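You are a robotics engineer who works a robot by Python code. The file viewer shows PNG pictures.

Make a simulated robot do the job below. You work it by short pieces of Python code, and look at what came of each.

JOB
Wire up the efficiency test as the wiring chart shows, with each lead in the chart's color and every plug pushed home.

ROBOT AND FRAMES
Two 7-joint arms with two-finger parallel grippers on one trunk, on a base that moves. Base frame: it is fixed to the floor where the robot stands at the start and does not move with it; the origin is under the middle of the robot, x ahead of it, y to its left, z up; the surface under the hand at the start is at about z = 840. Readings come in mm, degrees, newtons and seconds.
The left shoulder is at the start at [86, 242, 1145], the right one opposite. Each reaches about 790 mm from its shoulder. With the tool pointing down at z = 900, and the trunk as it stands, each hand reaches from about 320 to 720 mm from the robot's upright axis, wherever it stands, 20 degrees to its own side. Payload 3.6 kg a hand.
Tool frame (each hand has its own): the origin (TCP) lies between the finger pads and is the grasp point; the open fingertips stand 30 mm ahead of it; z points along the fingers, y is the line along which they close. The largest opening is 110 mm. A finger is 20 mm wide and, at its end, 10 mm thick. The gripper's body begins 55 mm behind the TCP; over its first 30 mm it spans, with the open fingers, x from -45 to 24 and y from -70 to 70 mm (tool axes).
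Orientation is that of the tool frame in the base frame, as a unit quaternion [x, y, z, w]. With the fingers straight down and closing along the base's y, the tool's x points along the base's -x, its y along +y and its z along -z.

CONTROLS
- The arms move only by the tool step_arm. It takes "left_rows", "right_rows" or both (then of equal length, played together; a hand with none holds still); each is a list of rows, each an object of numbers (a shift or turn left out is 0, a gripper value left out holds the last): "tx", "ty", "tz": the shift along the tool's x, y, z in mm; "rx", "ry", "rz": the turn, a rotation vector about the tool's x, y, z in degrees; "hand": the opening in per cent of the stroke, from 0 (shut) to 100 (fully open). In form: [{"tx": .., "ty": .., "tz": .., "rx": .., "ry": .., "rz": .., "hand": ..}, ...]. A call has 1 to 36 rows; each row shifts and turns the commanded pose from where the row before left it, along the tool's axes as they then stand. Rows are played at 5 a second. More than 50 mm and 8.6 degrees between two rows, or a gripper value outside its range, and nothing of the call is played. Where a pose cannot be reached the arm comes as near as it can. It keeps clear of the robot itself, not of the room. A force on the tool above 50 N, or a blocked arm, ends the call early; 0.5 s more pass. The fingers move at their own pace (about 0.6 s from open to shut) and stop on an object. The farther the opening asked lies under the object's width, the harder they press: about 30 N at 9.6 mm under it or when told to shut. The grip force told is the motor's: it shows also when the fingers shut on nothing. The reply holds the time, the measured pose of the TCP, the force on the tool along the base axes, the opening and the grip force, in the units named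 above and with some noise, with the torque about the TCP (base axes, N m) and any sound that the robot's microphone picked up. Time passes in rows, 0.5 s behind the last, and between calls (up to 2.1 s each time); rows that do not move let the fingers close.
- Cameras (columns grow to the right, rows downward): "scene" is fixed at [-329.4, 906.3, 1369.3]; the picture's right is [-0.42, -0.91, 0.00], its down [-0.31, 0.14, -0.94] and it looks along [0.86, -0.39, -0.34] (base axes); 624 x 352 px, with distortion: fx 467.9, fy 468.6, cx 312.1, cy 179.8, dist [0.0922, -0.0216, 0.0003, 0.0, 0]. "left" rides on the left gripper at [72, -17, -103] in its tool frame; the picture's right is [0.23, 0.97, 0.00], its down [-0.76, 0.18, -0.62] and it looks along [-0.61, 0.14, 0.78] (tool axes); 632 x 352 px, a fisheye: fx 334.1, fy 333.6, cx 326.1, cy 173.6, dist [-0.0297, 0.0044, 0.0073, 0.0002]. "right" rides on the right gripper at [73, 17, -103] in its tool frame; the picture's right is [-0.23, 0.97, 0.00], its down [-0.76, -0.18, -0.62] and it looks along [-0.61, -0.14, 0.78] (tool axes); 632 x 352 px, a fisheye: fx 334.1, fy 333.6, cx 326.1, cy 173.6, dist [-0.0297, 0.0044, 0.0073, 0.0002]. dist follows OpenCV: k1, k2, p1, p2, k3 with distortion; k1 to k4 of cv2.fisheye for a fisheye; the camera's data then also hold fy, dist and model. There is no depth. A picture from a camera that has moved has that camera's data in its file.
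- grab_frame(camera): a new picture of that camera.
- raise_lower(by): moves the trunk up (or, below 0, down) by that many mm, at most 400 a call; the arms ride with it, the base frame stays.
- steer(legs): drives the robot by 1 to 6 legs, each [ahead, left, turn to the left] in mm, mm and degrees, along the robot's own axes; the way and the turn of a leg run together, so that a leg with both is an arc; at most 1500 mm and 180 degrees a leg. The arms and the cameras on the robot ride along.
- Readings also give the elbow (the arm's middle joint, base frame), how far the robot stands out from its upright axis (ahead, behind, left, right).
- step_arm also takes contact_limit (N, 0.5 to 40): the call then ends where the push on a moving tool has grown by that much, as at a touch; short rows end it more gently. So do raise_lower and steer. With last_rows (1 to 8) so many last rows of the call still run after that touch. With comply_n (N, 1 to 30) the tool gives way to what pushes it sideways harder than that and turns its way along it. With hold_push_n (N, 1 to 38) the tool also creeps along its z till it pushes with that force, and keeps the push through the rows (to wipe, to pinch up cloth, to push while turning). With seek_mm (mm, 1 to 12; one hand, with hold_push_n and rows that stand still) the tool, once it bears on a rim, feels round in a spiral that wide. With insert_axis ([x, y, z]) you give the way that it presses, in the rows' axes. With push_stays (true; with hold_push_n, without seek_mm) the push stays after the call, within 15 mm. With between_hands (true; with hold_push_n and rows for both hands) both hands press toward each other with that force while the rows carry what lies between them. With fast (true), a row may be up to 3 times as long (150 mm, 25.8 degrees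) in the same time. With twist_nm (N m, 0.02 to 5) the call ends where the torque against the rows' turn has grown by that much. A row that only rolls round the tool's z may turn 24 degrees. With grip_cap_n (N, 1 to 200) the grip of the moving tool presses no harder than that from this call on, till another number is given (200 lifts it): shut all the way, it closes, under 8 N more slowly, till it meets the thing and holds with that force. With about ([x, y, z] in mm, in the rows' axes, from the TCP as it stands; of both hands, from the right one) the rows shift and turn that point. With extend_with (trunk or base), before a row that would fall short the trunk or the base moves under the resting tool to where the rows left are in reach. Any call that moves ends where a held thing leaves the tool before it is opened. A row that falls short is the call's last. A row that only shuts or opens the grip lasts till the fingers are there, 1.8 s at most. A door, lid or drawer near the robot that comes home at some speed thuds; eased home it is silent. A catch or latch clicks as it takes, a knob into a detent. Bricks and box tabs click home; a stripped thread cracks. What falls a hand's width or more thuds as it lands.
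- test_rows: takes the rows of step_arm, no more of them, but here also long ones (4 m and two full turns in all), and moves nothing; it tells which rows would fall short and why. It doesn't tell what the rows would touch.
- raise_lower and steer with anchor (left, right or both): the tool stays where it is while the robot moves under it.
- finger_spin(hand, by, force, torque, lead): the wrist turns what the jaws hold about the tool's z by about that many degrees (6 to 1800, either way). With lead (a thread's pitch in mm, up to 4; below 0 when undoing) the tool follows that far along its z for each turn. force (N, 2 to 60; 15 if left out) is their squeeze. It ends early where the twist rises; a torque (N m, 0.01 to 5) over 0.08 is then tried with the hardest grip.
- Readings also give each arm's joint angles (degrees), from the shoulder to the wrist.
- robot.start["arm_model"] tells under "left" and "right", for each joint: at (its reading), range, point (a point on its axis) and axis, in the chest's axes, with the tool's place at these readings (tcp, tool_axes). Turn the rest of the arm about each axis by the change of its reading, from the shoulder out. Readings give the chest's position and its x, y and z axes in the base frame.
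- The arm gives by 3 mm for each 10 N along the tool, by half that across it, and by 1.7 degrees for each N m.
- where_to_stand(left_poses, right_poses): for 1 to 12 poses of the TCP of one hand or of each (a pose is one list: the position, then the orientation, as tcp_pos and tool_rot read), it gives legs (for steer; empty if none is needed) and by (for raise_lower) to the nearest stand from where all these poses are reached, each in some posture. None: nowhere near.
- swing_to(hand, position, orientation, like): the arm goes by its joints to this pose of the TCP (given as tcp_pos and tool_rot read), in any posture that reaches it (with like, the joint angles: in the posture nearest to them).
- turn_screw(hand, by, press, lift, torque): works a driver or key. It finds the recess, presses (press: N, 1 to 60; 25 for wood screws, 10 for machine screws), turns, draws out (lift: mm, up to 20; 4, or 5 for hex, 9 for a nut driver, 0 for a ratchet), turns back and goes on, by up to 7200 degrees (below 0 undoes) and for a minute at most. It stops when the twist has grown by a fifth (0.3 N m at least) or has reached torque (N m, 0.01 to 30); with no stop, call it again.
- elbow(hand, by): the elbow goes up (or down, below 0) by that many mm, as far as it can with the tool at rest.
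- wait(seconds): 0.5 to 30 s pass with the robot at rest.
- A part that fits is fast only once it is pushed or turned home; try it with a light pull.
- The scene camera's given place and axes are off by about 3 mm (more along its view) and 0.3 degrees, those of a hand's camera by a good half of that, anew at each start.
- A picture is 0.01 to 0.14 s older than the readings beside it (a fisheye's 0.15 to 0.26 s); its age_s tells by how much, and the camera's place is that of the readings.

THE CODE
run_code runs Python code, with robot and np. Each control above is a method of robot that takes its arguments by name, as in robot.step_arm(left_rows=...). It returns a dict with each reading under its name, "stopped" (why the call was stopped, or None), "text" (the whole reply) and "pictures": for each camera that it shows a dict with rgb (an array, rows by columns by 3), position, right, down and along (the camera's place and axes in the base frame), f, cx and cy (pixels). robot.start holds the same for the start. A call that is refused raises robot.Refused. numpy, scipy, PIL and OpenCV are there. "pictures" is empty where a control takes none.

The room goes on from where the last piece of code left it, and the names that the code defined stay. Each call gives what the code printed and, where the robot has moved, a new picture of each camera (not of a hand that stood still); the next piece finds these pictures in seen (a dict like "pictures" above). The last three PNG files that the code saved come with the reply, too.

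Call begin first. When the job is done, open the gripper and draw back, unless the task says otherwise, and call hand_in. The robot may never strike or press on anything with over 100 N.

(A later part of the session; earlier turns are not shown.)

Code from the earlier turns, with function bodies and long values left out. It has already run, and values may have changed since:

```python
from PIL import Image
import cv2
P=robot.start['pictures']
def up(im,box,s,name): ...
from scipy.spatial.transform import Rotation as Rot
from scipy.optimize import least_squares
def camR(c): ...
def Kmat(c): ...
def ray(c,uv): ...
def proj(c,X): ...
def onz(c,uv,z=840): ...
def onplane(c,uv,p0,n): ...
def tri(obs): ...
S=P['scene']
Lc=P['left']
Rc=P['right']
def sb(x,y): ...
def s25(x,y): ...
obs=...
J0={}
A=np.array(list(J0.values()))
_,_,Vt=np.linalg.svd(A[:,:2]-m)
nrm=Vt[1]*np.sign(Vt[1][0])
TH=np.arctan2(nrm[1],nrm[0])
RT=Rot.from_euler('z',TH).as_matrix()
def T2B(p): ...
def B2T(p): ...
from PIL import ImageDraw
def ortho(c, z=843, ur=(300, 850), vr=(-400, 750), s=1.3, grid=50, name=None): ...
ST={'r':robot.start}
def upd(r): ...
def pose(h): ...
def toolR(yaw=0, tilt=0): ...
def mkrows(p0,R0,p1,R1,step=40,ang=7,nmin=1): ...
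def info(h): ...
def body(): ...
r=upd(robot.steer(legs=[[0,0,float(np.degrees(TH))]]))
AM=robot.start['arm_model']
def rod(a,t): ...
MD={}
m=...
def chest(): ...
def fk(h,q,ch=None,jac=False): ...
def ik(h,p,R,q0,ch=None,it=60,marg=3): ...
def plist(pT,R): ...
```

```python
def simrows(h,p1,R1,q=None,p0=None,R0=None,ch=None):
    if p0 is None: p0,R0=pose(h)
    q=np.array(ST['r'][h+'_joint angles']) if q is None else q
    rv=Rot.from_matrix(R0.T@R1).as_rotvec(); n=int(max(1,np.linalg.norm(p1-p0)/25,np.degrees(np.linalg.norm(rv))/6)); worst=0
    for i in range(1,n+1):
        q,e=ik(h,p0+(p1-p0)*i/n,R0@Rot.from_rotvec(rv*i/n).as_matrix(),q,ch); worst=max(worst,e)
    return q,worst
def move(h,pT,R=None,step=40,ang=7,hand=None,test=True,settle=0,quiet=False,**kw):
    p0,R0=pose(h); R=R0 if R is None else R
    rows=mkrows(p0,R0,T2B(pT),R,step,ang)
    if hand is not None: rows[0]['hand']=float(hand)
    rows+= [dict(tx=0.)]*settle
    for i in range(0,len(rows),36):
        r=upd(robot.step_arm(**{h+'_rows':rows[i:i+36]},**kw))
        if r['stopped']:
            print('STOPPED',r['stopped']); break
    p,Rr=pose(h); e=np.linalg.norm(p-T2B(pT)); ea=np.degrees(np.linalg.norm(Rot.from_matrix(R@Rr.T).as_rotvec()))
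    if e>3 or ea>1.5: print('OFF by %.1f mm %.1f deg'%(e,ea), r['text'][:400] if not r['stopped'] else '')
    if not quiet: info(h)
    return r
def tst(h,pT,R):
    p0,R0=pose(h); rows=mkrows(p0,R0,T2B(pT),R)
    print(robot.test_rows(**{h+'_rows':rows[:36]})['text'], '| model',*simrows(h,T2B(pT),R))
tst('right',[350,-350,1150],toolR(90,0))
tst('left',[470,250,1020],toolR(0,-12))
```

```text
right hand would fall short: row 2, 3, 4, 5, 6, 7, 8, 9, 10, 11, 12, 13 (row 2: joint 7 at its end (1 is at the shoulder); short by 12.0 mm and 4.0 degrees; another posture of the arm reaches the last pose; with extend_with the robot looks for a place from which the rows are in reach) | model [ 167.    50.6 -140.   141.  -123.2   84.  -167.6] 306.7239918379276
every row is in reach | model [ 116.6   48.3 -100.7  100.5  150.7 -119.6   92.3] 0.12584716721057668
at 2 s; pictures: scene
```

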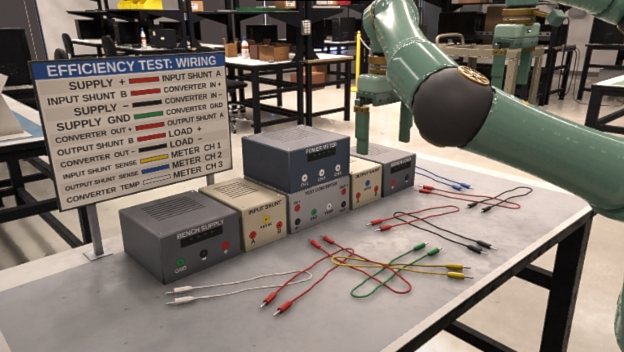

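```python
rs=np.random.RandomState(0)
def allik(h,pT,R,ch=None,n=40):
    rng=MD[h]['rng']; out=[]
    for i in range(n):
        q0=np.r_[np.array([100,40,-90,80])+rs.randn(4)*np.array([25,20,30,15]),rs.uniform(-160,160,3)]
        q0=np.clip(q0,rng[:,0]+5,rng[:,1]-5)
        q,e=ik(h,T2B(pT),R,q0,ch,it=60)
        if e<0.5: out.append(q)
    return out
def chs(du=0,dv=0,dz=0):
    c,C=chest(); return c+T2B([du,dv,dz]),C
for h,sg in (('left',1),('right',-1)):
    for pT,R in (([560,sg*200,870],toolR(0,30)),([680,sg*200,900],toolR(0,30))):
        sol=allik(h,pT,R,n=24)
        print(h,pT)
        sol.sort(key=lambda q:(np.sign(q[5]),q[2]))
        for q in sol: print('  ',np.round(q).astype(int),np.round(B2T(fk(h,q)[2][3])).astype(int))
```

```text
left [560, 200, 870]
   [ 121   32 -139  109   69  -52  109] [ 351  391 1220]
   [ 116   36 -132  109   70  -57  106] [ 346  406 1199]
   [ 114   37 -130  109   71  -59  105] [ 344  412 1190]
   [ 102   43 -113  109   72  -71  100] [ 332  434 1140]
   [ 80  45 -84 109  71 -87  94] [ 310  443 1063]
   [ 78  45 -82 109  71 -88  93] [ 309  443 1058]
   [  62   41  -62  109   69 -100   88] [ 291  429 1001]
   [  47   31  -40  109   65 -113   80] [268 389 938]
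   [ 124   29 -144  109 -136   47  -93] [ 353  376 1235]
   [ 118   34 -135  109 -139   55 -102] [ 348  401 1207]
   [  97   44 -106  109 -150   75 -123] [ 327  439 1123]
   [  91   45  -99  109 -154   79 -128] [ 322  442 1101]
   [  89   45  -96  109 -155   81 -130] [ 319  443 1093]
   [  86   45  -92  109 -157   83 -132] [ 316  444 1083]
   [ 33  -6  -3 109 130 126 137] [228 210 869]
left [680, 200, 900]
   [ 103   30 -110   76   87  -62   74] [ 369  374 1147]
   [ 95  31 -96  76  83 -71  73] [ 364  380 1115]
   [ 95  31 -96  76  83 -71  73] [ 364  380 1114]
   [ 87  31 -83  76  79 -79  72] [ 359  380 1084]
   [ 87  31 -82  76  78 -79  72] [ 359  380 1081]
   [ 79  30 -69  76  74 -86  70] [ 353  373 1050]
   [ 75  28 -61  76  71 -91  68] [ 350  365 1032]
   [  55   -4   -3   76   32 -110   39] [323 219 943]
   [  55   -7    2   76   28 -110   35] [322 203 944]
   [  55  -12    9   76   21 -109   29] [321 180 948]
   [  56  -15   12   76   18 -108   27] [320 170 951]
   [  56  -16   15   76   15 -107   24] [320 161 955]
   [ 120   18 -144   76  -96   37 -128] [ 377  322 1225]
   [ 120   18 -144   76  -97   38 -128] [ 377  323 1224]
   [ 119   19 -142   76  -99   39 -129] [ 377  327 1221]
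   [ 119   20 -140   76 -100   41 -129] [ 377  331 1217]
   [ 116   22 -135   76 -105   44 -130] [ 376  341 1206]
   [ 115   23 -133   76 -108   46 -131] [ 375  346 1201]
   [ 108   28 -120   76 -119   56 -136] [ 372  365 1171]
   [ 103   30 -110   76 -126   62 -140] [ 369  374 1149]
   [  89   32  -86   76 -143   77 -151] [ 361  381 1092]
   [ 55  -4  -2  76 141 110 147] [323 217 943]
right [560, -200, 870]
   [ 120   33 -138  109   69  -53  109] [ 350 -394 1216]
   [ 117   36 -133  109   70  -57  106] [ 347 -406 1200]
   [ 114   38 -128  109   71  -61  105] [ 344 -415 1186]
   [ 104   42 -116  109   71  -69  101] [ 335 -432 1149]
   [ 104   43 -115  109   71  -70  101] [ 334 -433 1147]
   [ 104   43 -115  109   71  -70  101] [ 334 -433 1147]
   [ 85  46 -91 109  71 -84  95] [ 316 -444 1080]
   [  60   41  -59  109   69 -101   87] [ 288 -426  993]
   [  33   -3   -5  109   40 -126   48] [ 229 -220  868]
   [ 124   29 -143  109 -137   48  -94] [ 353 -379 1233]
   [ 121   32 -139  109 -138   52  -99] [ 351 -392 1219]
   [ 119   34 -136  109 -139   55 -102] [ 349 -400 1209]
   [ 114   38 -129  109 -142   60 -107] [ 344 -414 1187]
   [ 109   40 -122  109 -144   65 -112] [ 339 -424 1168]
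   [ 36  13 -18 109 147 125 158] [ 242 -301  880]
   [ 32  -8  -1 109 128 125 135] [ 227 -198  869]
right [680, -200, 900]
   [ 120   18 -144   77  103  -38   71] [ 378 -323 1225]
   [ 120   18 -144   77  103  -38   71] [ 378 -323 1225]
   [ 120   18 -144   77  102  -38   71] [ 378 -324 1225]
   [ 118   22 -137   77   99  -43   73] [ 377 -338 1211]
   [ 114   24 -131   77   95  -48   74] [ 375 -350 1197]
   [ 107   29 -117   77   90  -58   74] [ 372 -369 1164]
   [ 106   29 -115   77   89  -59   74] [ 371 -371 1159]
   [ 85  31 -79  77  78 -81  71] [ 358 -380 1075]
   [ 75  28 -62  77  71 -91  68] [ 350 -367 1033]
   [  59   13  -26   77   53 -107   56] [ 333 -297  961]
   [  58   10  -22   77   50 -108   54] [ 331 -286  955]
   [  56    6  -16   77   45 -110   49] [ 328 -264  948]
   [  55   -5   -1   77   31 -111   38] [ 323 -212  942]
   [ 120   18 -144   77  -97   38 -128] [ 378 -323 1225]
   [ 120   18 -144   77  -97   38 -128] [ 378 -323 1225]
   [ 120   19 -144   77  -97   38 -128] [ 378 -324 1224]
   [ 120   19 -143   77  -98   39 -128] [ 377 -326 1222]
   [ 55  -1  -6  77 144 111 150] [ 324 -232  942]
at 2 s; pictures: none, as the robot has not moved
```

```python
def swing(h,pT,R,like=None):
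    pl=plist(pT,R); kw={} if like is None else dict(like=[float(x) for x in like])
    r=upd(robot.swing_to(hand=h,position=pl[:3],orientation=pl[3:],**kw))
    if r['stopped']: print('STOPPED',r['stopped'])
    info(h); return r
def grab(c):
    r=robot.grab_frame(camera=c); return r['pictures'][c]
q,e=ik('right',T2B([400,-330,1150]),toolR(90,0),[120,45,-100,100,150,-120,0]); print(q,e)
swing('right',[400,-330,1150],toolR(90,0),q)
move('left',[470,250,1020],toolR(0,-12))
c=grab('left'); ortho(c,ur=(380,720),vr=(50,450),s=3,name='a.png')
```

```text
[ 167.    53.2 -144.   111.1  155.  -104.9  -18.4] 42.88554587238733
right tcp [ 399.7 -329.1 1148.6] yaw 90.2 tilt -0.0 roll -0.2 F [ 0.   0.3 -0.1] gap 110.2 gf 0.1 q [ 159   64 -123  113  164 -125   -1] el [ 184 -510 1272]
left tcp [ 470.5  249.6 1020.5] yaw 0.2 tilt -12.2 roll 0.0 F [0.4 0.2 0. ] gap 110.3 gf 0.0 q [ 116   48 -100  101  151 -121   93] el [ 306  456 1203]
at 9 s; pictures: scene, right, left, a.png
```

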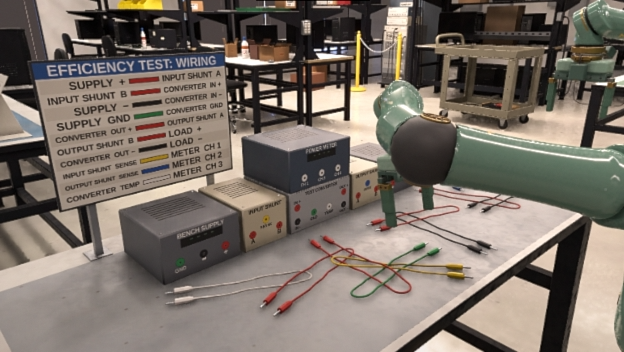

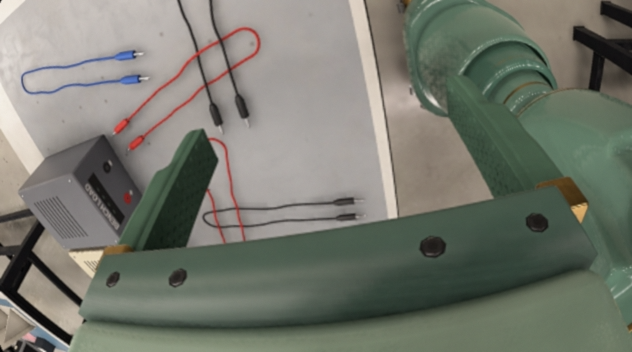

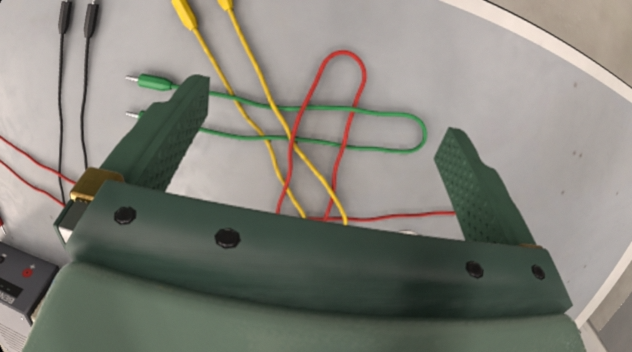

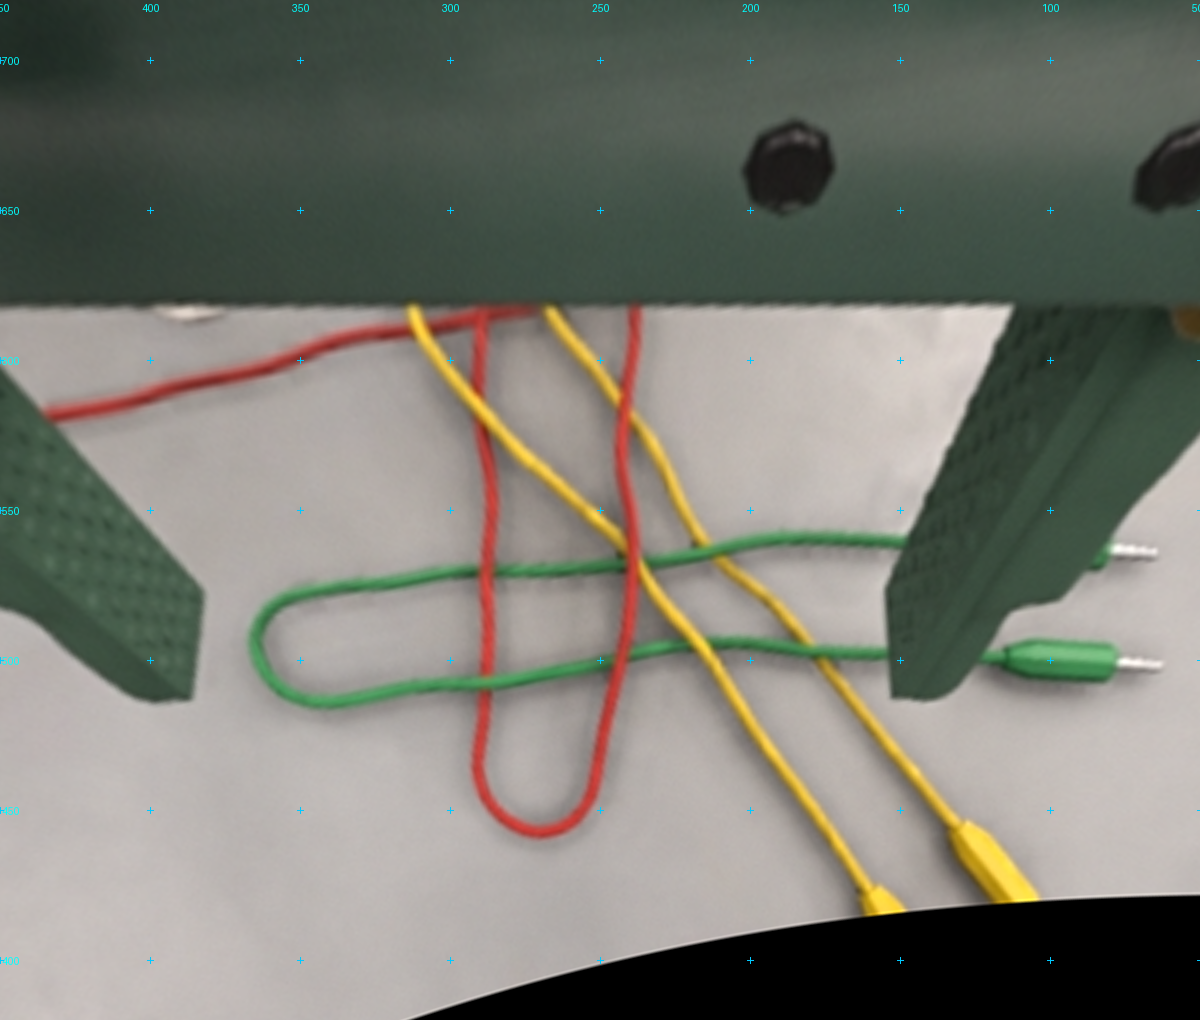

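```python
c=seen['right']; up(c['rgb'],(340,0,632,240),4,'a.png')
for uv in ((405,30),(410,70),(425,110),(400,5),(412,92)):
    print(uv,[B2T(onz(c,uv,z)) for z in (50,200,400)])
print(B2T(onz(c,(385,100),840)), B2T(c['position']))
```

```text
(405, 30) [array([168.3, -64. ,  50. ]), array([ 195.3, -106.3,  200. ]), array([ 231.2, -162.8,  400. ])]
(410, 70) [array([171. , 100.7,  50. ]), array([197.6,  37.8, 200. ]), array([233.1, -46.1, 400. ])]
(425, 110) [array([126.8, 290. ,  50. ]), array([159. , 203.5, 200. ]), array([201.8,  88.1, 400. ])]
(400, 5) [array([ 171.7, -162.7,   50. ]), array([ 198.2, -192.7,  200. ]), array([ 233.6, -232.7,  400. ])]
(412, 92) [array([173.9, 197.2,  50. ]), array([200.1, 122.3, 200. ]), array([235.2,  22.3, 400. ])]
[ 351.2 -192.5  840. ] [ 384.2 -402.9 1251. ]
at 9 s; pictures: a.png
```

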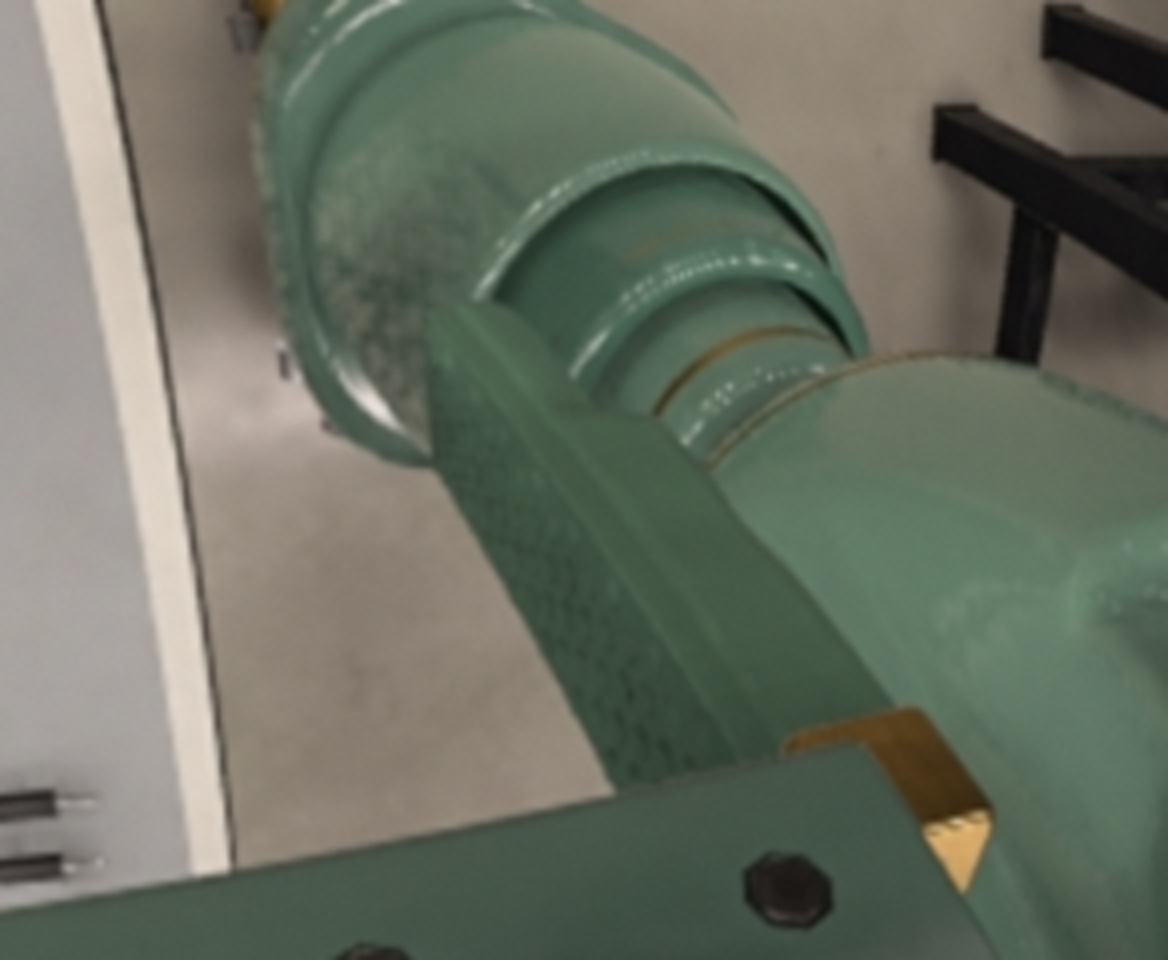

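```python
r=upd(robot.steer(legs=[[90,200,0]])); print(r['stopped']); body(); info('left'); info('right')
VW=[]
def view(h):
    c=grab(h); c=dict(c); c['hand']=h; c['tcp']=pose(h); VW.append(c); return c
move('left',[600,370,1020],toolR(0,-12))
c=view('left'); ortho(c,ur=(520,800),vr=(180,660),s=2.6,name='a.png')
tst('right',[600,-150,1040],toolR(0,-10))
```

```text
None
base [ 91.1 199.8] hd 0.2 chest [ 157.9  198.4 1147.6] bow 10.6 travel [-262.0, 502.0] out [564.0, 312.0, 525.0, 586.0] t 11.2
left tcp [ 558.6  448.7 1020.6] yaw 0.3 tilt -12.2 roll 0.1 F [-0.2 -0.   0.3] gap 110.3 gf 0.0 q [ 116   48 -100  101  151 -121   93] el [ 396  656 1202]
right tcp [ 490.9 -131.2 1149. ] yaw 90.1 tilt -0.0 roll -0.2 F [-0.4 -0.1  0.4] gap 110.2 gf 0.2 q [ 159   64 -123  113  164 -125   -1] el [ 278 -312 1273]
left tcp [ 601.4  372.4 1020.9] yaw -0.4 tilt -12.3 roll -0.1 F [-0.3  0.2 -1. ] gap 110.3 gf 0.0 q [ 114   33  -99   87  152 -118   94] el [ 446  585 1204]
every row is in reach | model [ 144.2   43.4 -143.5   87.2  157.3 -100.    54.6] 0.24343848693881842
at 12 s; pictures: scene, right, left, a.png
```

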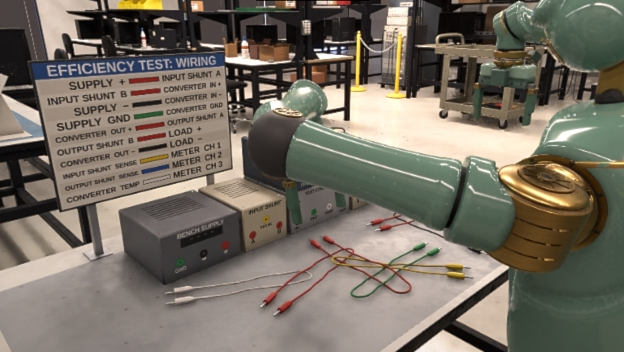

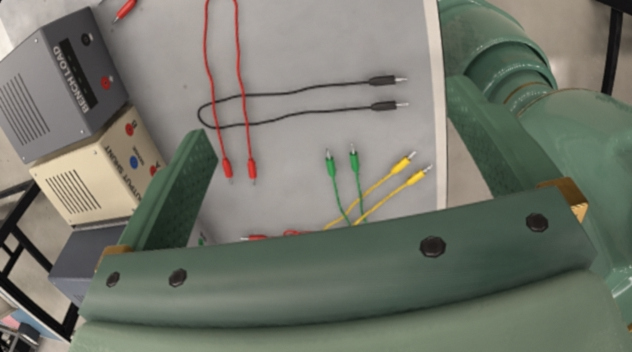

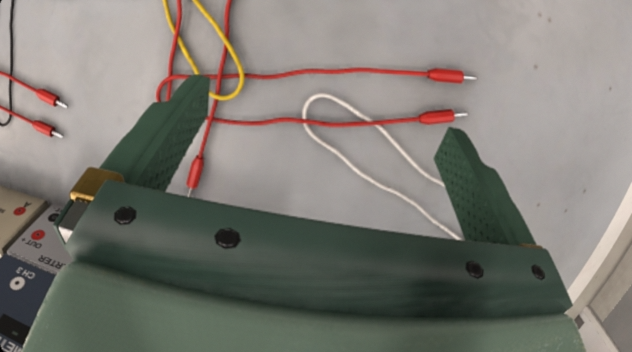

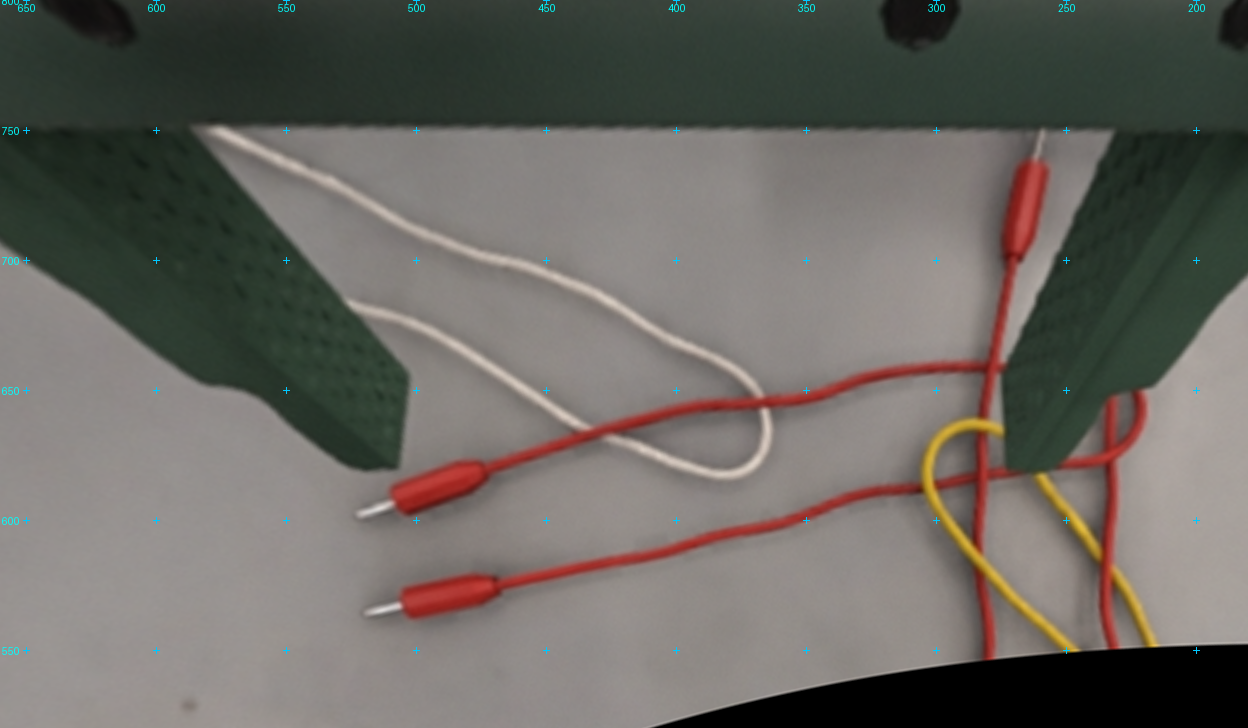

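```python
def panel(c,u=799,vr=(-260,630),zr=(835,1050),s=1.7,name=None):
    H=int((zr[1]-zr[0])*s); W=int((vr[1]-vr[0])*s)
    zz=zr[1]-np.arange(H)/s; vv=vr[1]-np.arange(W)/s
    Z,V=np.meshgrid(zz,vv,indexing='ij')
    X=T2B(np.stack([np.full(Z.size,u),V.ravel(),Z.ravel()],1))
    p=proj(c,X).astype(np.float32).reshape(H,W,2)
    im=cv2.remap(c['rgb'],p[...,0],p[...,1],cv2.INTER_CUBIC)
    if name: Image.fromarray(im).save(name)
    return im
def view(h,w=0.5):
    if w: upd(robot.wait(seconds=w))
    c=dict(grab(h)); c['hand']=h; c['tcp']=pose(h); VW.append(c); return c
VW.clear()
ims=[]
for pT,R in (([680,490,950],toolR(0,30)),([690,330,940],toolR(0,30)),([690,170,960],toolR(0,35))):
    move('left',pT,R); c=view('left'); ims.append(panel(c,vr=(-50,630),zr=(835,1000),s=2))
Image.fromarray(np.vstack(ims)).save('a.png')
```

```text
left tcp [678.9 488.4 949.1] yaw -0.0 tilt 30.2 roll 0.1 F [0.  0.3 0.5] gap 110.3 gf 0.1 q [ 95  56 -88 105  86 -82  77] el [ 371  687 1127]
left tcp [690.3 330.3 939.5] yaw 0.1 tilt 30.1 roll 0.1 F [ 0.5 -0.1  0. ] gap 110.3 gf 0.0 q [ 95  32 -90  98  84 -92  98] el [ 455  580 1117]
left tcp [691.2 169.2 959.9] yaw 0.4 tilt 35.0 roll -0.1 F [ 0.  -0.2 -0.1] gap 110.3 gf 0.0 q [ 98   5 -92  83  83 -97 111] el [ 490  440 1131]
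at 18 s; pictures: scene, left, a.png
```

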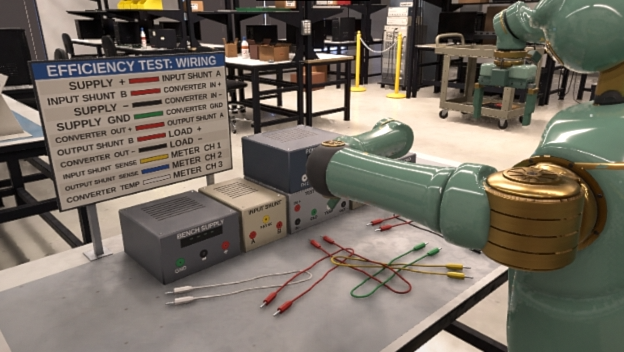

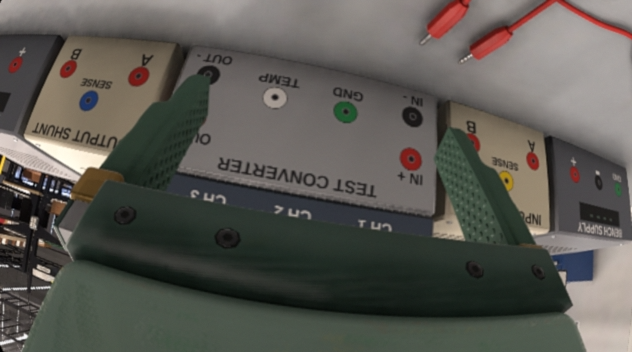

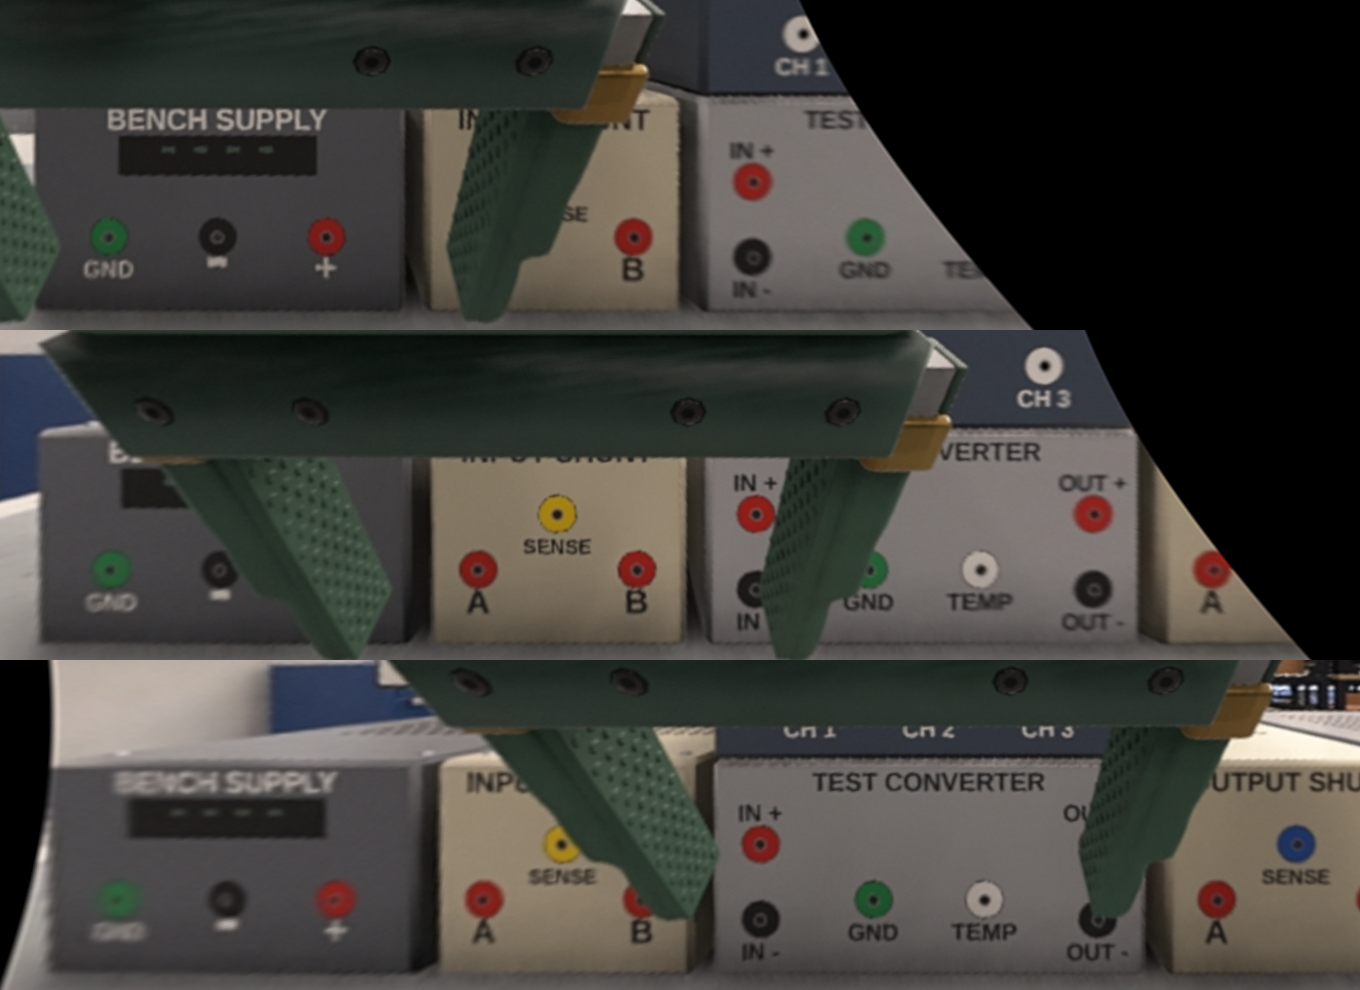

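```python
for pT,R in (([660,200,1020],toolR(0,42)),([700,230,930],toolR(-20,35)),([690,330,930],toolR(20,35)),([620,400,960],toolR(0,35)),([720,520,910],toolR(0,30))):
    move('left',pT,R,quiet=True); c=view('left')
move('left',[600,520,1030],toolR(0,15))
tst('right',[620,-100,1020],toolR(0,30))
for pT,R in (([620,-100,1020],toolR(0,30)),([690,-160,940],toolR(0,30)),([700,-20,930],toolR(0,30)),([690,150,960],toolR(0,35)),([660,160,1020],toolR(0,42)),([700,90,930],toolR(20,35)),([690,-40,930],toolR(-20,35)),([620,-60,960],toolR(0,35))):
    move('right',pT,R); c=view('right')
Image.fromarray(np.vstack([panel(VW[i],vr=(-260,420),zr=(835,1010),s=2) for i in (9,12,15)])).save('a.png')
```

```text
left tcp [ 600.2  518.9 1029.3] yaw 0.0 tilt 14.9 roll 0.1 F [ 0.4  0.4 -0.1] gap 110.3 gf 0.0 q [ 110   64  -88  111  120 -106   80] el [ 333  709 1171]
every row is in reach | model [ 139.8   60.  -130.1  119.    96.9  -70.4   80.4] 0.007615774875712013
right tcp [ 619.1 -101.1 1021.2] yaw 0.1 tilt 29.7 roll -0.1 F [ 0.5 -0.1  0. ] gap 110.2 gf 0.0 q [ 134   62 -122  119   98  -76   80] el [ 324 -308 1221]
right tcp [ 690.1 -159.   940.4] yaw -0.0 tilt 30.2 roll 0.1 F [-0.  -0.6  0. ] gap 110.2 gf 0.0 q [ 118   60 -121   99   90  -59   63] el [ 353 -299 1186]
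right tcp [702.4 -20.7 929. ] yaw -0.3 tilt 29.7 roll 0.2 F [-0.8  0.4  0. ] gap 110.2 gf 0.0 q [ 117   40 -121  100   86  -63   87] el [ 428 -222 1196]
right tcp [687.3 150.3 959.4] yaw -0.2 tilt 35.0 roll -0.1 F [-0.1  0.4  0.8] gap 110.2 gf 0.1 q [ 119   15 -117   96   88  -73  111] el [ 474  -98 1219]
right tcp [ 661.6  158.9 1019.4] yaw 0.4 tilt 41.9 roll -0.2 F [-0.   0.2  1.1] gap 110.2 gf 0.0 q [ 126   16 -116  106   87  -79  121] el [ 459 -102 1263]
right tcp [700.6  90.2 927.9] yaw 20.2 tilt 35.4 roll 0.3 F [-0.2  0.1 -0.1] gap 110.2 gf 0.0 q [ 112   31 -117   99   78  -54   78] el [ 456 -177 1191]
right tcp [689.1 -41.  931.1] yaw -20.0 tilt 35.2 roll -0.1 F [-0.3 -0.5 -0.1] gap 110.2 gf 0.1 q [ 117   38 -123  104   80  -76  119] el [ 428 -218 1209]
right tcp [620.7 -61.7 959.3] yaw -0.0 tilt 34.8 roll 0.2 F [-0.2  0.1 -0.1] gap 110.2 gf 0.1 q [ 126   57 -125  124   77  -69   97] el [ 359 -287 1204]
at 46 s; pictures: scene, right, left, a.png
```

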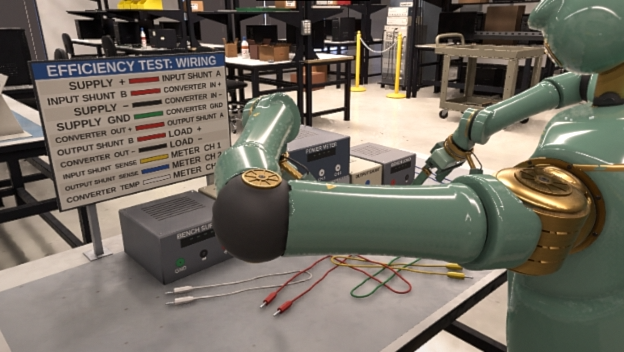

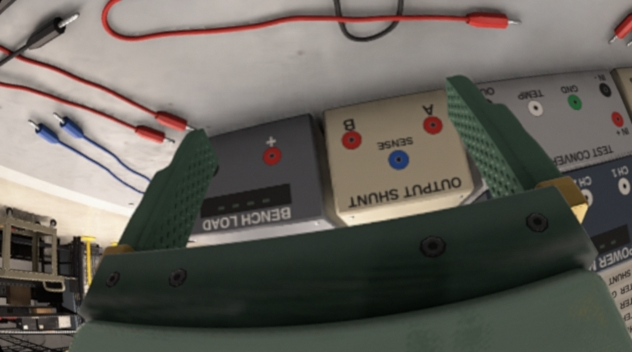

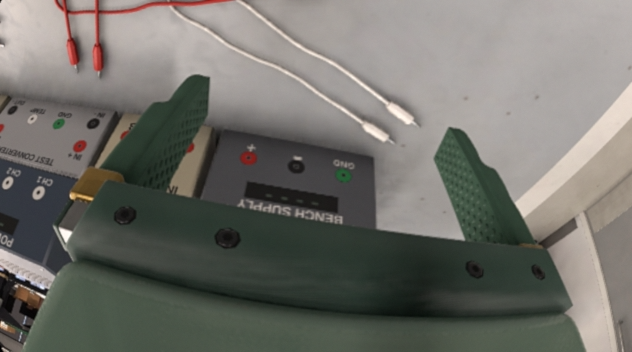

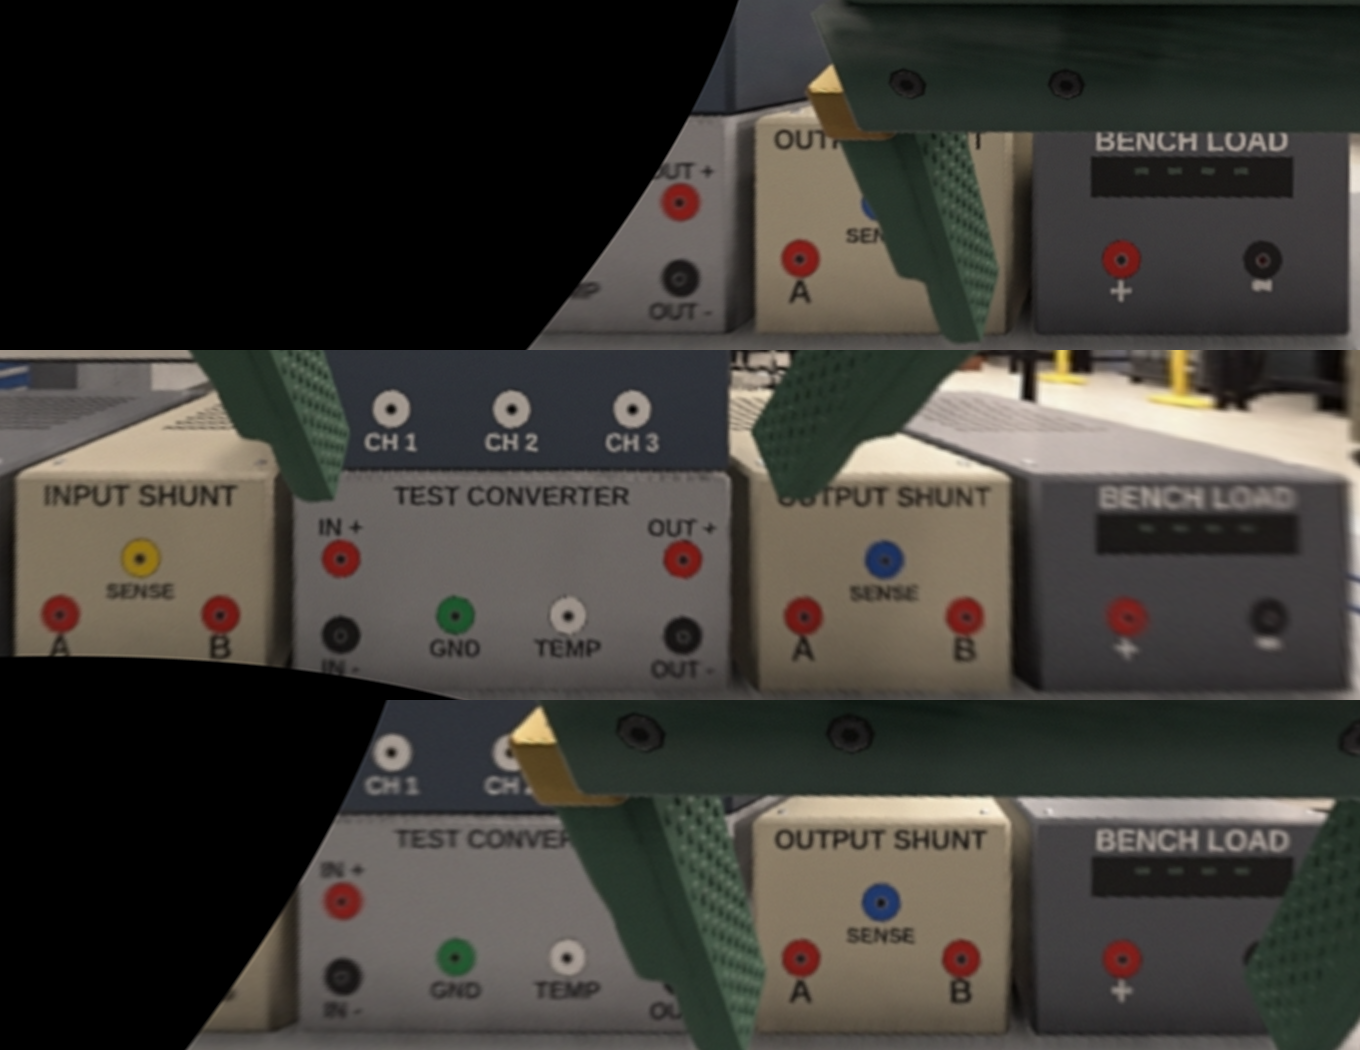

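```python
J={'S_GND':(574,880),'S_-':(519,880),'S_+':(464,880),'I_A':(390,880),'I_S':(350,908),'I_B':(310,880),'C_IN+':(250,908),'C_IN-':(250,870),'C_GND':(193.5,880),'C_TEMP':(137,880),'C_OUT+':(80,908),'C_OUT-':(80,870),'M1':(225,982),'M2':(165,982),'M3':(105,982),'O_A':(20,880),'O_S':(-20,908),'O_B':(-60,880),'L_+':(-141,880),'L_-':(-211,880)}
J={k:np.array([799.,*v]) for k,v in J.items()}
from scipy import ndimage as ndi
def ring(c,XT,search=6,r0=9.4):
    s=4;hw=20
    uv=proj(c,T2B(XT))
    if not(12<uv[0]<c['rgb'].shape[1]-12 and 10<uv[1]<c['rgb'].shape[0]-10): return None
    im=panel(c,u=XT[0],vr=(XT[1]-hw,XT[1]+hw),zr=(XT[2]-hw,XT[2]+hw),s=s).astype(float)
    im=np.sqrt(im+5)
    gx=np.stack([ndi.gaussian_filter(im[...,k],1.5,order=(0,1)) for k in range(3)],-1); gy=np.stack([ndi.gaussian_filter(im[...,k],1.5,order=(1,0)) for k in range(3)],-1)
    a=np.linspace(0,2*np.pi,48,endpoint=False); ca,sa=np.cos(a),np.sin(a)
    best=(-1,)
    for dy in range(-search*s,search*s+1,2):
        for dx in range(-search*s,search*s+1,2):
            x=np.round(hw*s+dx+r0*s*ca).astype(int); y=np.round(hw*s+dy+r0*s*sa).astype(int)
            g=(gx[y,x]*ca[:,None]+gy[y,x]*sa[:,None]).mean(0); sc=np.linalg.norm(g)
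            if sc>best[0]: best=(sc,dx,dy,g/sc)
    sc,dx,dy,col=best; cx,cy=hw*s+dx,hw*s+dy
    GX=gx@col;GY=gy@col
    for it in range(2):
        rr=np.arange(7*s,12*s,0.25)
        X=cx+rr[None]*ca[:,None];Y=cy+rr[None]*sa[:,None]
        g=ndi.map_coordinates(GX,[Y,X],order=1)*ca[:,None]+ndi.map_coordinates(GY,[Y,X],order=1)*sa[:,None]
        w=np.clip(g-0.5*g.max(1,keepdims=True),0,None)+1e-9; re=(w*rr).sum(1)/w.sum(1)
        A=np.c_[np.ones(48),ca,sa]; sol=np.linalg.lstsq(A,re,rcond=None)[0]; res=(re-A@sol)/s
        cx+=sol[1];cy+=sol[2]
    gm=g.max(1)
    P_=np.array([XT[0],XT[1]+hw-cx/s,XT[2]+hw-cy/s])
    return dict(P=P_,uv=proj(c,T2B(P_)),r=sol[0]/s,rms=res.std(),sc=sc,mn=gm.min()/np.median(gm))
OBS=[]
for i,c in enumerate(VW):
    L=[]
    for k,X in J.items():
        d=ring(c,X)
        if d and d['rms']<0.27 and 8.6<d['r']<10.3 and d['mn']>0.45 and d['sc']>0.08 and np.linalg.norm(T2B(X)-c['position'])<380:
            OBS.append((i,k,d['uv'])); L.append('%s(%.1f,%.1f)'%(k,*(d['P']-X)[1:]))
    print(i,c['hand'],' '.join(L))
```

```text
0 left S_GND(1.7,1.8) S_-(2.4,1.7) S_+(2.9,1.7) I_B(3.6,1.7) C_IN+(4.0,1.3) C_IN-(4.1,1.7)
1 left I_S(1.4,0.3) C_OUT+(3.6,0.2) C_OUT-(3.6,0.6) M3(3.2,0.3)
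2 left C_IN+(-0.1,0.2) C_IN-(-0.2,0.6) C_GND(-0.2,0.5) C_TEMP(1.0,0.5) O_A(1.8,0.5) O_S(2.1,0.2)
3 left I_A(-0.7,1.1) I_B(0.2,1.1) C_IN+(0.7,0.5) C_IN-(0.6,0.9) C_GND(0.6,0.8) C_TEMP(1.5,0.5) C_OUT+(1.8,0.4) C_OUT-(1.9,0.6) M1(0.9,0.5) M2(1.3,0.5) O_S(2.3,0.3)
4 left I_A(0.4,0.8) I_S(0.8,0.6) C_IN+(1.7,0.6) C_IN-(1.7,0.9) C_GND(1.6,0.8) C_TEMP(2.6,0.7)
5 left S_-(-2.4,0.8) S_+(-1.6,0.9) I_S(-1.2,0.7) C_IN-(-0.1,0.9) C_GND(-0.0,0.8) C_TEMP(1.0,0.7)
6 left S_-(0.1,0.8) S_+(0.8,1.0) I_A(0.7,1.0) I_S(1.2,0.6) C_GND(2.1,0.9)
7 left S_-(1.0,1.5) S_+(2.1,1.7) I_S(3.2,1.1)
8 right C_OUT+(-0.9,-0.2) O_S(-1.2,-0.3) L_+(-0.9,-0.4) L_-(-1.2,-0.6)
9 right C_OUT+(-0.1,1.1) C_OUT-(-0.2,1.0) O_A(-0.1,0.9) L_+(0.5,0.5) L_-(-0.1,0.2)
10 right C_GND(0.1,0.7) C_TEMP(0.6,0.6) M2(0.7,1.5) O_A(0.3,0.5) O_S(0.1,0.5) O_B(-0.2,0.3) L_-(-0.8,-0.2)
11 right I_A(0.3,0.8) I_S(0.4,0.6) C_GND(-0.1,0.3) C_OUT+(-0.2,0.1) C_OUT-(-0.2,-0.1) O_B(-1.7,-0.2)
12 right I_S(-0.1,-1.9) I_B(-0.2,-1.9) C_IN+(-0.3,-2.1) C_IN-(-0.3,-2.3) C_GND(-1.0,-2.5) C_TEMP(-0.8,-2.5) C_OUT+(-1.2,-2.4) C_OUT-(-1.2,-2.7) M1(-0.5,-1.2) M2(-0.6,-1.4) M3(-0.9,-1.4) O_S(-1.9,-2.7)
13 right C_GND(-2.7,0.2) C_TEMP(-2.1,0.2) C_OUT+(-2.3,0.3) C_OUT-(-2.3,0.1) O_B(-3.2,0.0) L_+(-3.1,-0.1)
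14 right C_OUT+(0.9,0.5) C_OUT-(0.9,0.2) O_S(0.1,0.3) L_+(-0.6,-0.1) L_-(-2.0,-0.3)
15 right C_TEMP(-0.6,1.4) O_A(-0.4,1.2) O_S(-0.4,1.0) L_+(0.1,0.5)
at 46 s; pictures: none, as the robot has not moved
```

```python
keys=list(J)
def corr(c,d,dv=None):
    R=camR(c); c2=dict(c); pos=c['position']+R@d[:3]; R=R@Rot.from_rotvec(np.radians(d[3:6])).as_matrix()
    if dv is not None: pos=pos+dv[:3]; R=Rot.from_rotvec(np.radians(dv[3:6])).as_matrix()@R
    c2['position']=pos; c2['right'],c2['down'],c2['along']=R.T; return c2
nv=len(VW)
byv={i:[(keys.index(k),uv) for ii,k,uv in OBS if ii==i] for i in range(nv)}
JA=np.array([J[k] for k in keys])
def resid(x,sp=0.5,sa=0.1):
    X=x[:60].reshape(20,3); M={'left':x[60:66],'right':x[66:72]}; DV=x[72:72+6*nv].reshape(nv,6); pl=x[-2:]
    out=[]
    for i,L in byv.items():
        c=corr(VW[i],M[VW[i]['hand']],DV[i]); out.append(((proj(c,T2B(X[[a for a,b in L]]))-np.array([b for a,b in L]))/0.25).ravel())
    n=sum(len(o) for o in out)
    out+=[(DV/np.array([sp]*3+[sa]*3)).ravel(),x[60:72]/np.array(([2]*3+[0.2]*3)*2),(X[:,0]-pl[0]-pl[1]*(X[:,1]-190)/1000)/0.5,((X-JA)/10).ravel()]
    return np.concatenate(out)
x0=np.r_[JA.ravel(),np.zeros(12+6*nv),799,0]
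sol=least_squares(resid,x0,loss='soft_l1'); x=sol.x
np.set_printoptions(precision=2)
print('px rms',resid(x)[:2*len(OBS)].std()*0.25)
print(x[60:66],x[66:72],x[-2:]); print(x[72:72+6*nv].reshape(nv,6))
for k,X in zip(keys,x[:60].reshape(20,3)): print(k,X)
for c in VW[:3]+VW[8:11]:
    p,R=c['tcp']; print(R.T@(c['position']-p),R.T@c['along']*100)
np.set_printoptions(precision=1)
```

```text
px rms 0.04773780795611852
[-0.14  0.3   0.98  0.03 -0.07  0.03] [ 1.69 -0.03  3.59 -0.    0.08 -0.03] [801.79   3.25]
[[ 0.5  -0.52 -0.39 -0.03  0.02 -0.06]
 [ 0.3  -0.26  0.2  -0.   -0.04 -0.06]
 [-0.23  0.09  0.31  0.03 -0.02  0.02]
 [ 0.09 -0.08  0.08 -0.02 -0.02  0.02]
 [ 0.35 -0.09 -0.16  0.    0.01 -0.03]
 [-0.23  0.7  -0.03  0.01  0.    0.04]
 [-0.46  0.02  0.13  0.01  0.01  0.02]
 [-0.57  0.1  -0.18 -0.    0.04  0.01]
 [-0.13  0.29  0.12  0.12  0.01  0.02]
 [-0.12  0.01 -0.16 -0.03  0.02  0.03]
 [ 0.04 -0.44  0.02 -0.03 -0.01 -0.05]
 [ 0.25 -0.51 -0.06 -0.03 -0.   -0.05]
 [-0.01  0.08  1.1   0.04 -0.12 -0.04]
 [ 0.05  0.42  0.05  0.03 -0.01  0.03]
 [ 0.3   0.3  -0.27  0.02  0.02  0.06]
 [-0.35 -0.2  -0.2  -0.09  0.06  0.02]]
S_GND [803.03 575.61 879.76]
S_- [802.77 520.52 879.71]
S_+ [802.66 465.64 879.82]
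I_A [802.5  390.71 879.83]
I_S [802.43 350.82 907.75]
I_B [802.15 310.76 879.96]
C_IN+ [801.9  250.76 907.83]
C_IN- [801.98 250.74 869.86]
C_GND [801.85 193.81 879.83]
C_TEMP [801.7  137.86 879.78]
C_OUT+ [801.45  80.91 907.87]
C_OUT- [801.5   80.89 869.84]
M1 [801.9  225.81 982.29]
M2 [801.66 165.85 982.27]
M3 [801.36 105.97 982.39]
O_A [801.33  20.91 879.94]
O_S [801.21 -19.03 907.84]
O_B [800.84 -58.96 880.06]
L_+ [ 800.72 -138.99  879.96]
L_- [ 800.43 -208.83  879.92]
[  71.64  -16.33 -102.65] [-60.65  14.32  78.21]
[  71.97  -18.55 -101.46] [-60.68  14.4   78.17]
[  71.87  -18.26 -102.49] [-60.73  14.04  78.2 ]
[  72.08   16.15 -102.25] [-60.81 -14.    78.14]
[  71.63   16.57 -101.36] [-60.48 -14.2   78.36]
[  73.06   16.75 -102.24] [-60.73 -14.15  78.18]
at 46 s; pictures: none, as the robot has not moved
```

```python
MC={'left':x[60:66].copy(),'right':x[66:72].copy()}
JB={k:T2B(X) for k,X in zip(keys,x[:60].reshape(20,3))}
TH=TH-x[-1]/1000; RT=Rot.from_euler('z',TH).as_matrix()
J={k:B2T(v) for k,v in JB.items()}
UP=np.mean([v[0] for v in J.values()])
for k in J: J[k][0]=UP
print(np.degrees(TH),UP); print({k:tuple(np.round(v[1:],1).tolist()) for k,v in J.items()})
AV={}
def upd(r):
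    if 'left_tcp_pos' in r: ST['r']=r; AV.clear()
    return r
def rawpose(h,r=None):
    r=r or ST['r']; return np.array(r[h+'_tcp_pos'],float), Rot.from_quat(r[h+'_tool_rot']).as_matrix()
def pose(h): return AV[h] if h in AV else rawpose(h)
def meas(n=3):
    rr=[robot.wait(seconds=0.5) for i in range(n)]; upd(rr[-1])
    for h in ('left','right'):
        AV[h]=(np.mean([rawpose(h,r)[0] for r in rr],0),Rot.from_quat([r[h+'_tool_rot'] for r in rr]).mean().as_matrix())
        AV[h+'F']=B2T(np.mean([r[h+'_contact_force'] for r in rr],0))
def view(h,n=2,w=True):
    if w: meas(2)
    cs=[grab(h) for i in range(n)]; c=dict(cs[0])
    c['rgb']=np.mean([a['rgb'] for a in cs],0).round().astype(np.uint8)
    for k in ('position','right','down','along'): c[k]=np.mean([a[k] for a in cs],0)
    c=corr(c,MC[h]); c['hand']=h; c['tcp']=pose(h); return c
def fine(h,pT,R,tol=0.5,it=3,n=3):
    for i in range(it):
        meas(n); p,Rr=pose(h); e=np.linalg.norm(p-T2B(pT)); ea=np.degrees(np.linalg.norm(Rot.from_matrix(R@Rr.T).as_rotvec()))
        if e<tol and ea<0.3: return
        move(h,pT,R,quiet=True)
    meas(n)
def drive(u,v):
    x_,y_,hd=ST['r']['robot x, y, heading']; d=T2B([u,v,0])-np.array([x_,y_,0]); d=Rot.from_euler('z',-hd,degrees=True).apply(d)
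    r=upd(robot.steer(legs=[[float(d[0]),float(d[1]),0.]])); print(r['stopped']); body()
move('right',[620,-60,1000],toolR(0,10))
drive(95,30)
move('right',[690,-245,935],toolR(15,0))
c=view('right'); ortho(c,z=846.5,ur=(660,810),vr=(-320,-160),s=7,grid=10,name='a.png')
```

```text
18.36212439286292 801.1641665894654
{'S_GND': (578.2, 879.8), 'S_-': (523.1, 879.7), 'S_+': (468.2, 879.8), 'I_A': (393.3, 879.8), 'I_S': (353.4, 907.8), 'I_B': (313.4, 880.0), 'C_IN+': (253.4, 907.8), 'C_IN-': (253.3, 869.9), 'C_GND': (196.4, 879.8), 'C_TEMP': (140.5, 879.8), 'C_OUT+': (83.5, 907.9), 'C_OUT-': (83.5, 869.8), 'M1': (228.4, 982.3), 'M2': (168.5, 982.3), 'M3': (108.6, 982.4), 'O_A': (23.5, 879.9), 'O_S': (-16.4, 907.8), 'O_B': (-56.4, 880.1), 'L_+': (-136.4, 880.0), 'L_-': (-206.2, 879.9)}
right tcp [619.3 -58.5 999.3] yaw 0.1 tilt 10.3 roll -0.2 F [0.2 0.5 0.5] gap 110.2 gf 0.0 q [ 133   47 -125  106  123  -82   75] el [ 381 -256 1251]
None
base [93.1 30.9] hd 0.4 chest [ 162.1   28.1 1147.6] bow 10.7 travel [-260.0, 503.0] out [562.0, 315.0, 576.0, 533.0] t 48.6
right tcp [ 690.4 -245.1  936.4] yaw 14.9 tilt 0.1 roll 0.2 F [-0.3 -0.   0.1] gap 110.2 gf 0.2 q [ 116   37 -120   76  133  -88   44] el [ 440 -378 1198]
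at 51 s; pictures: scene, right, left, a.png
```

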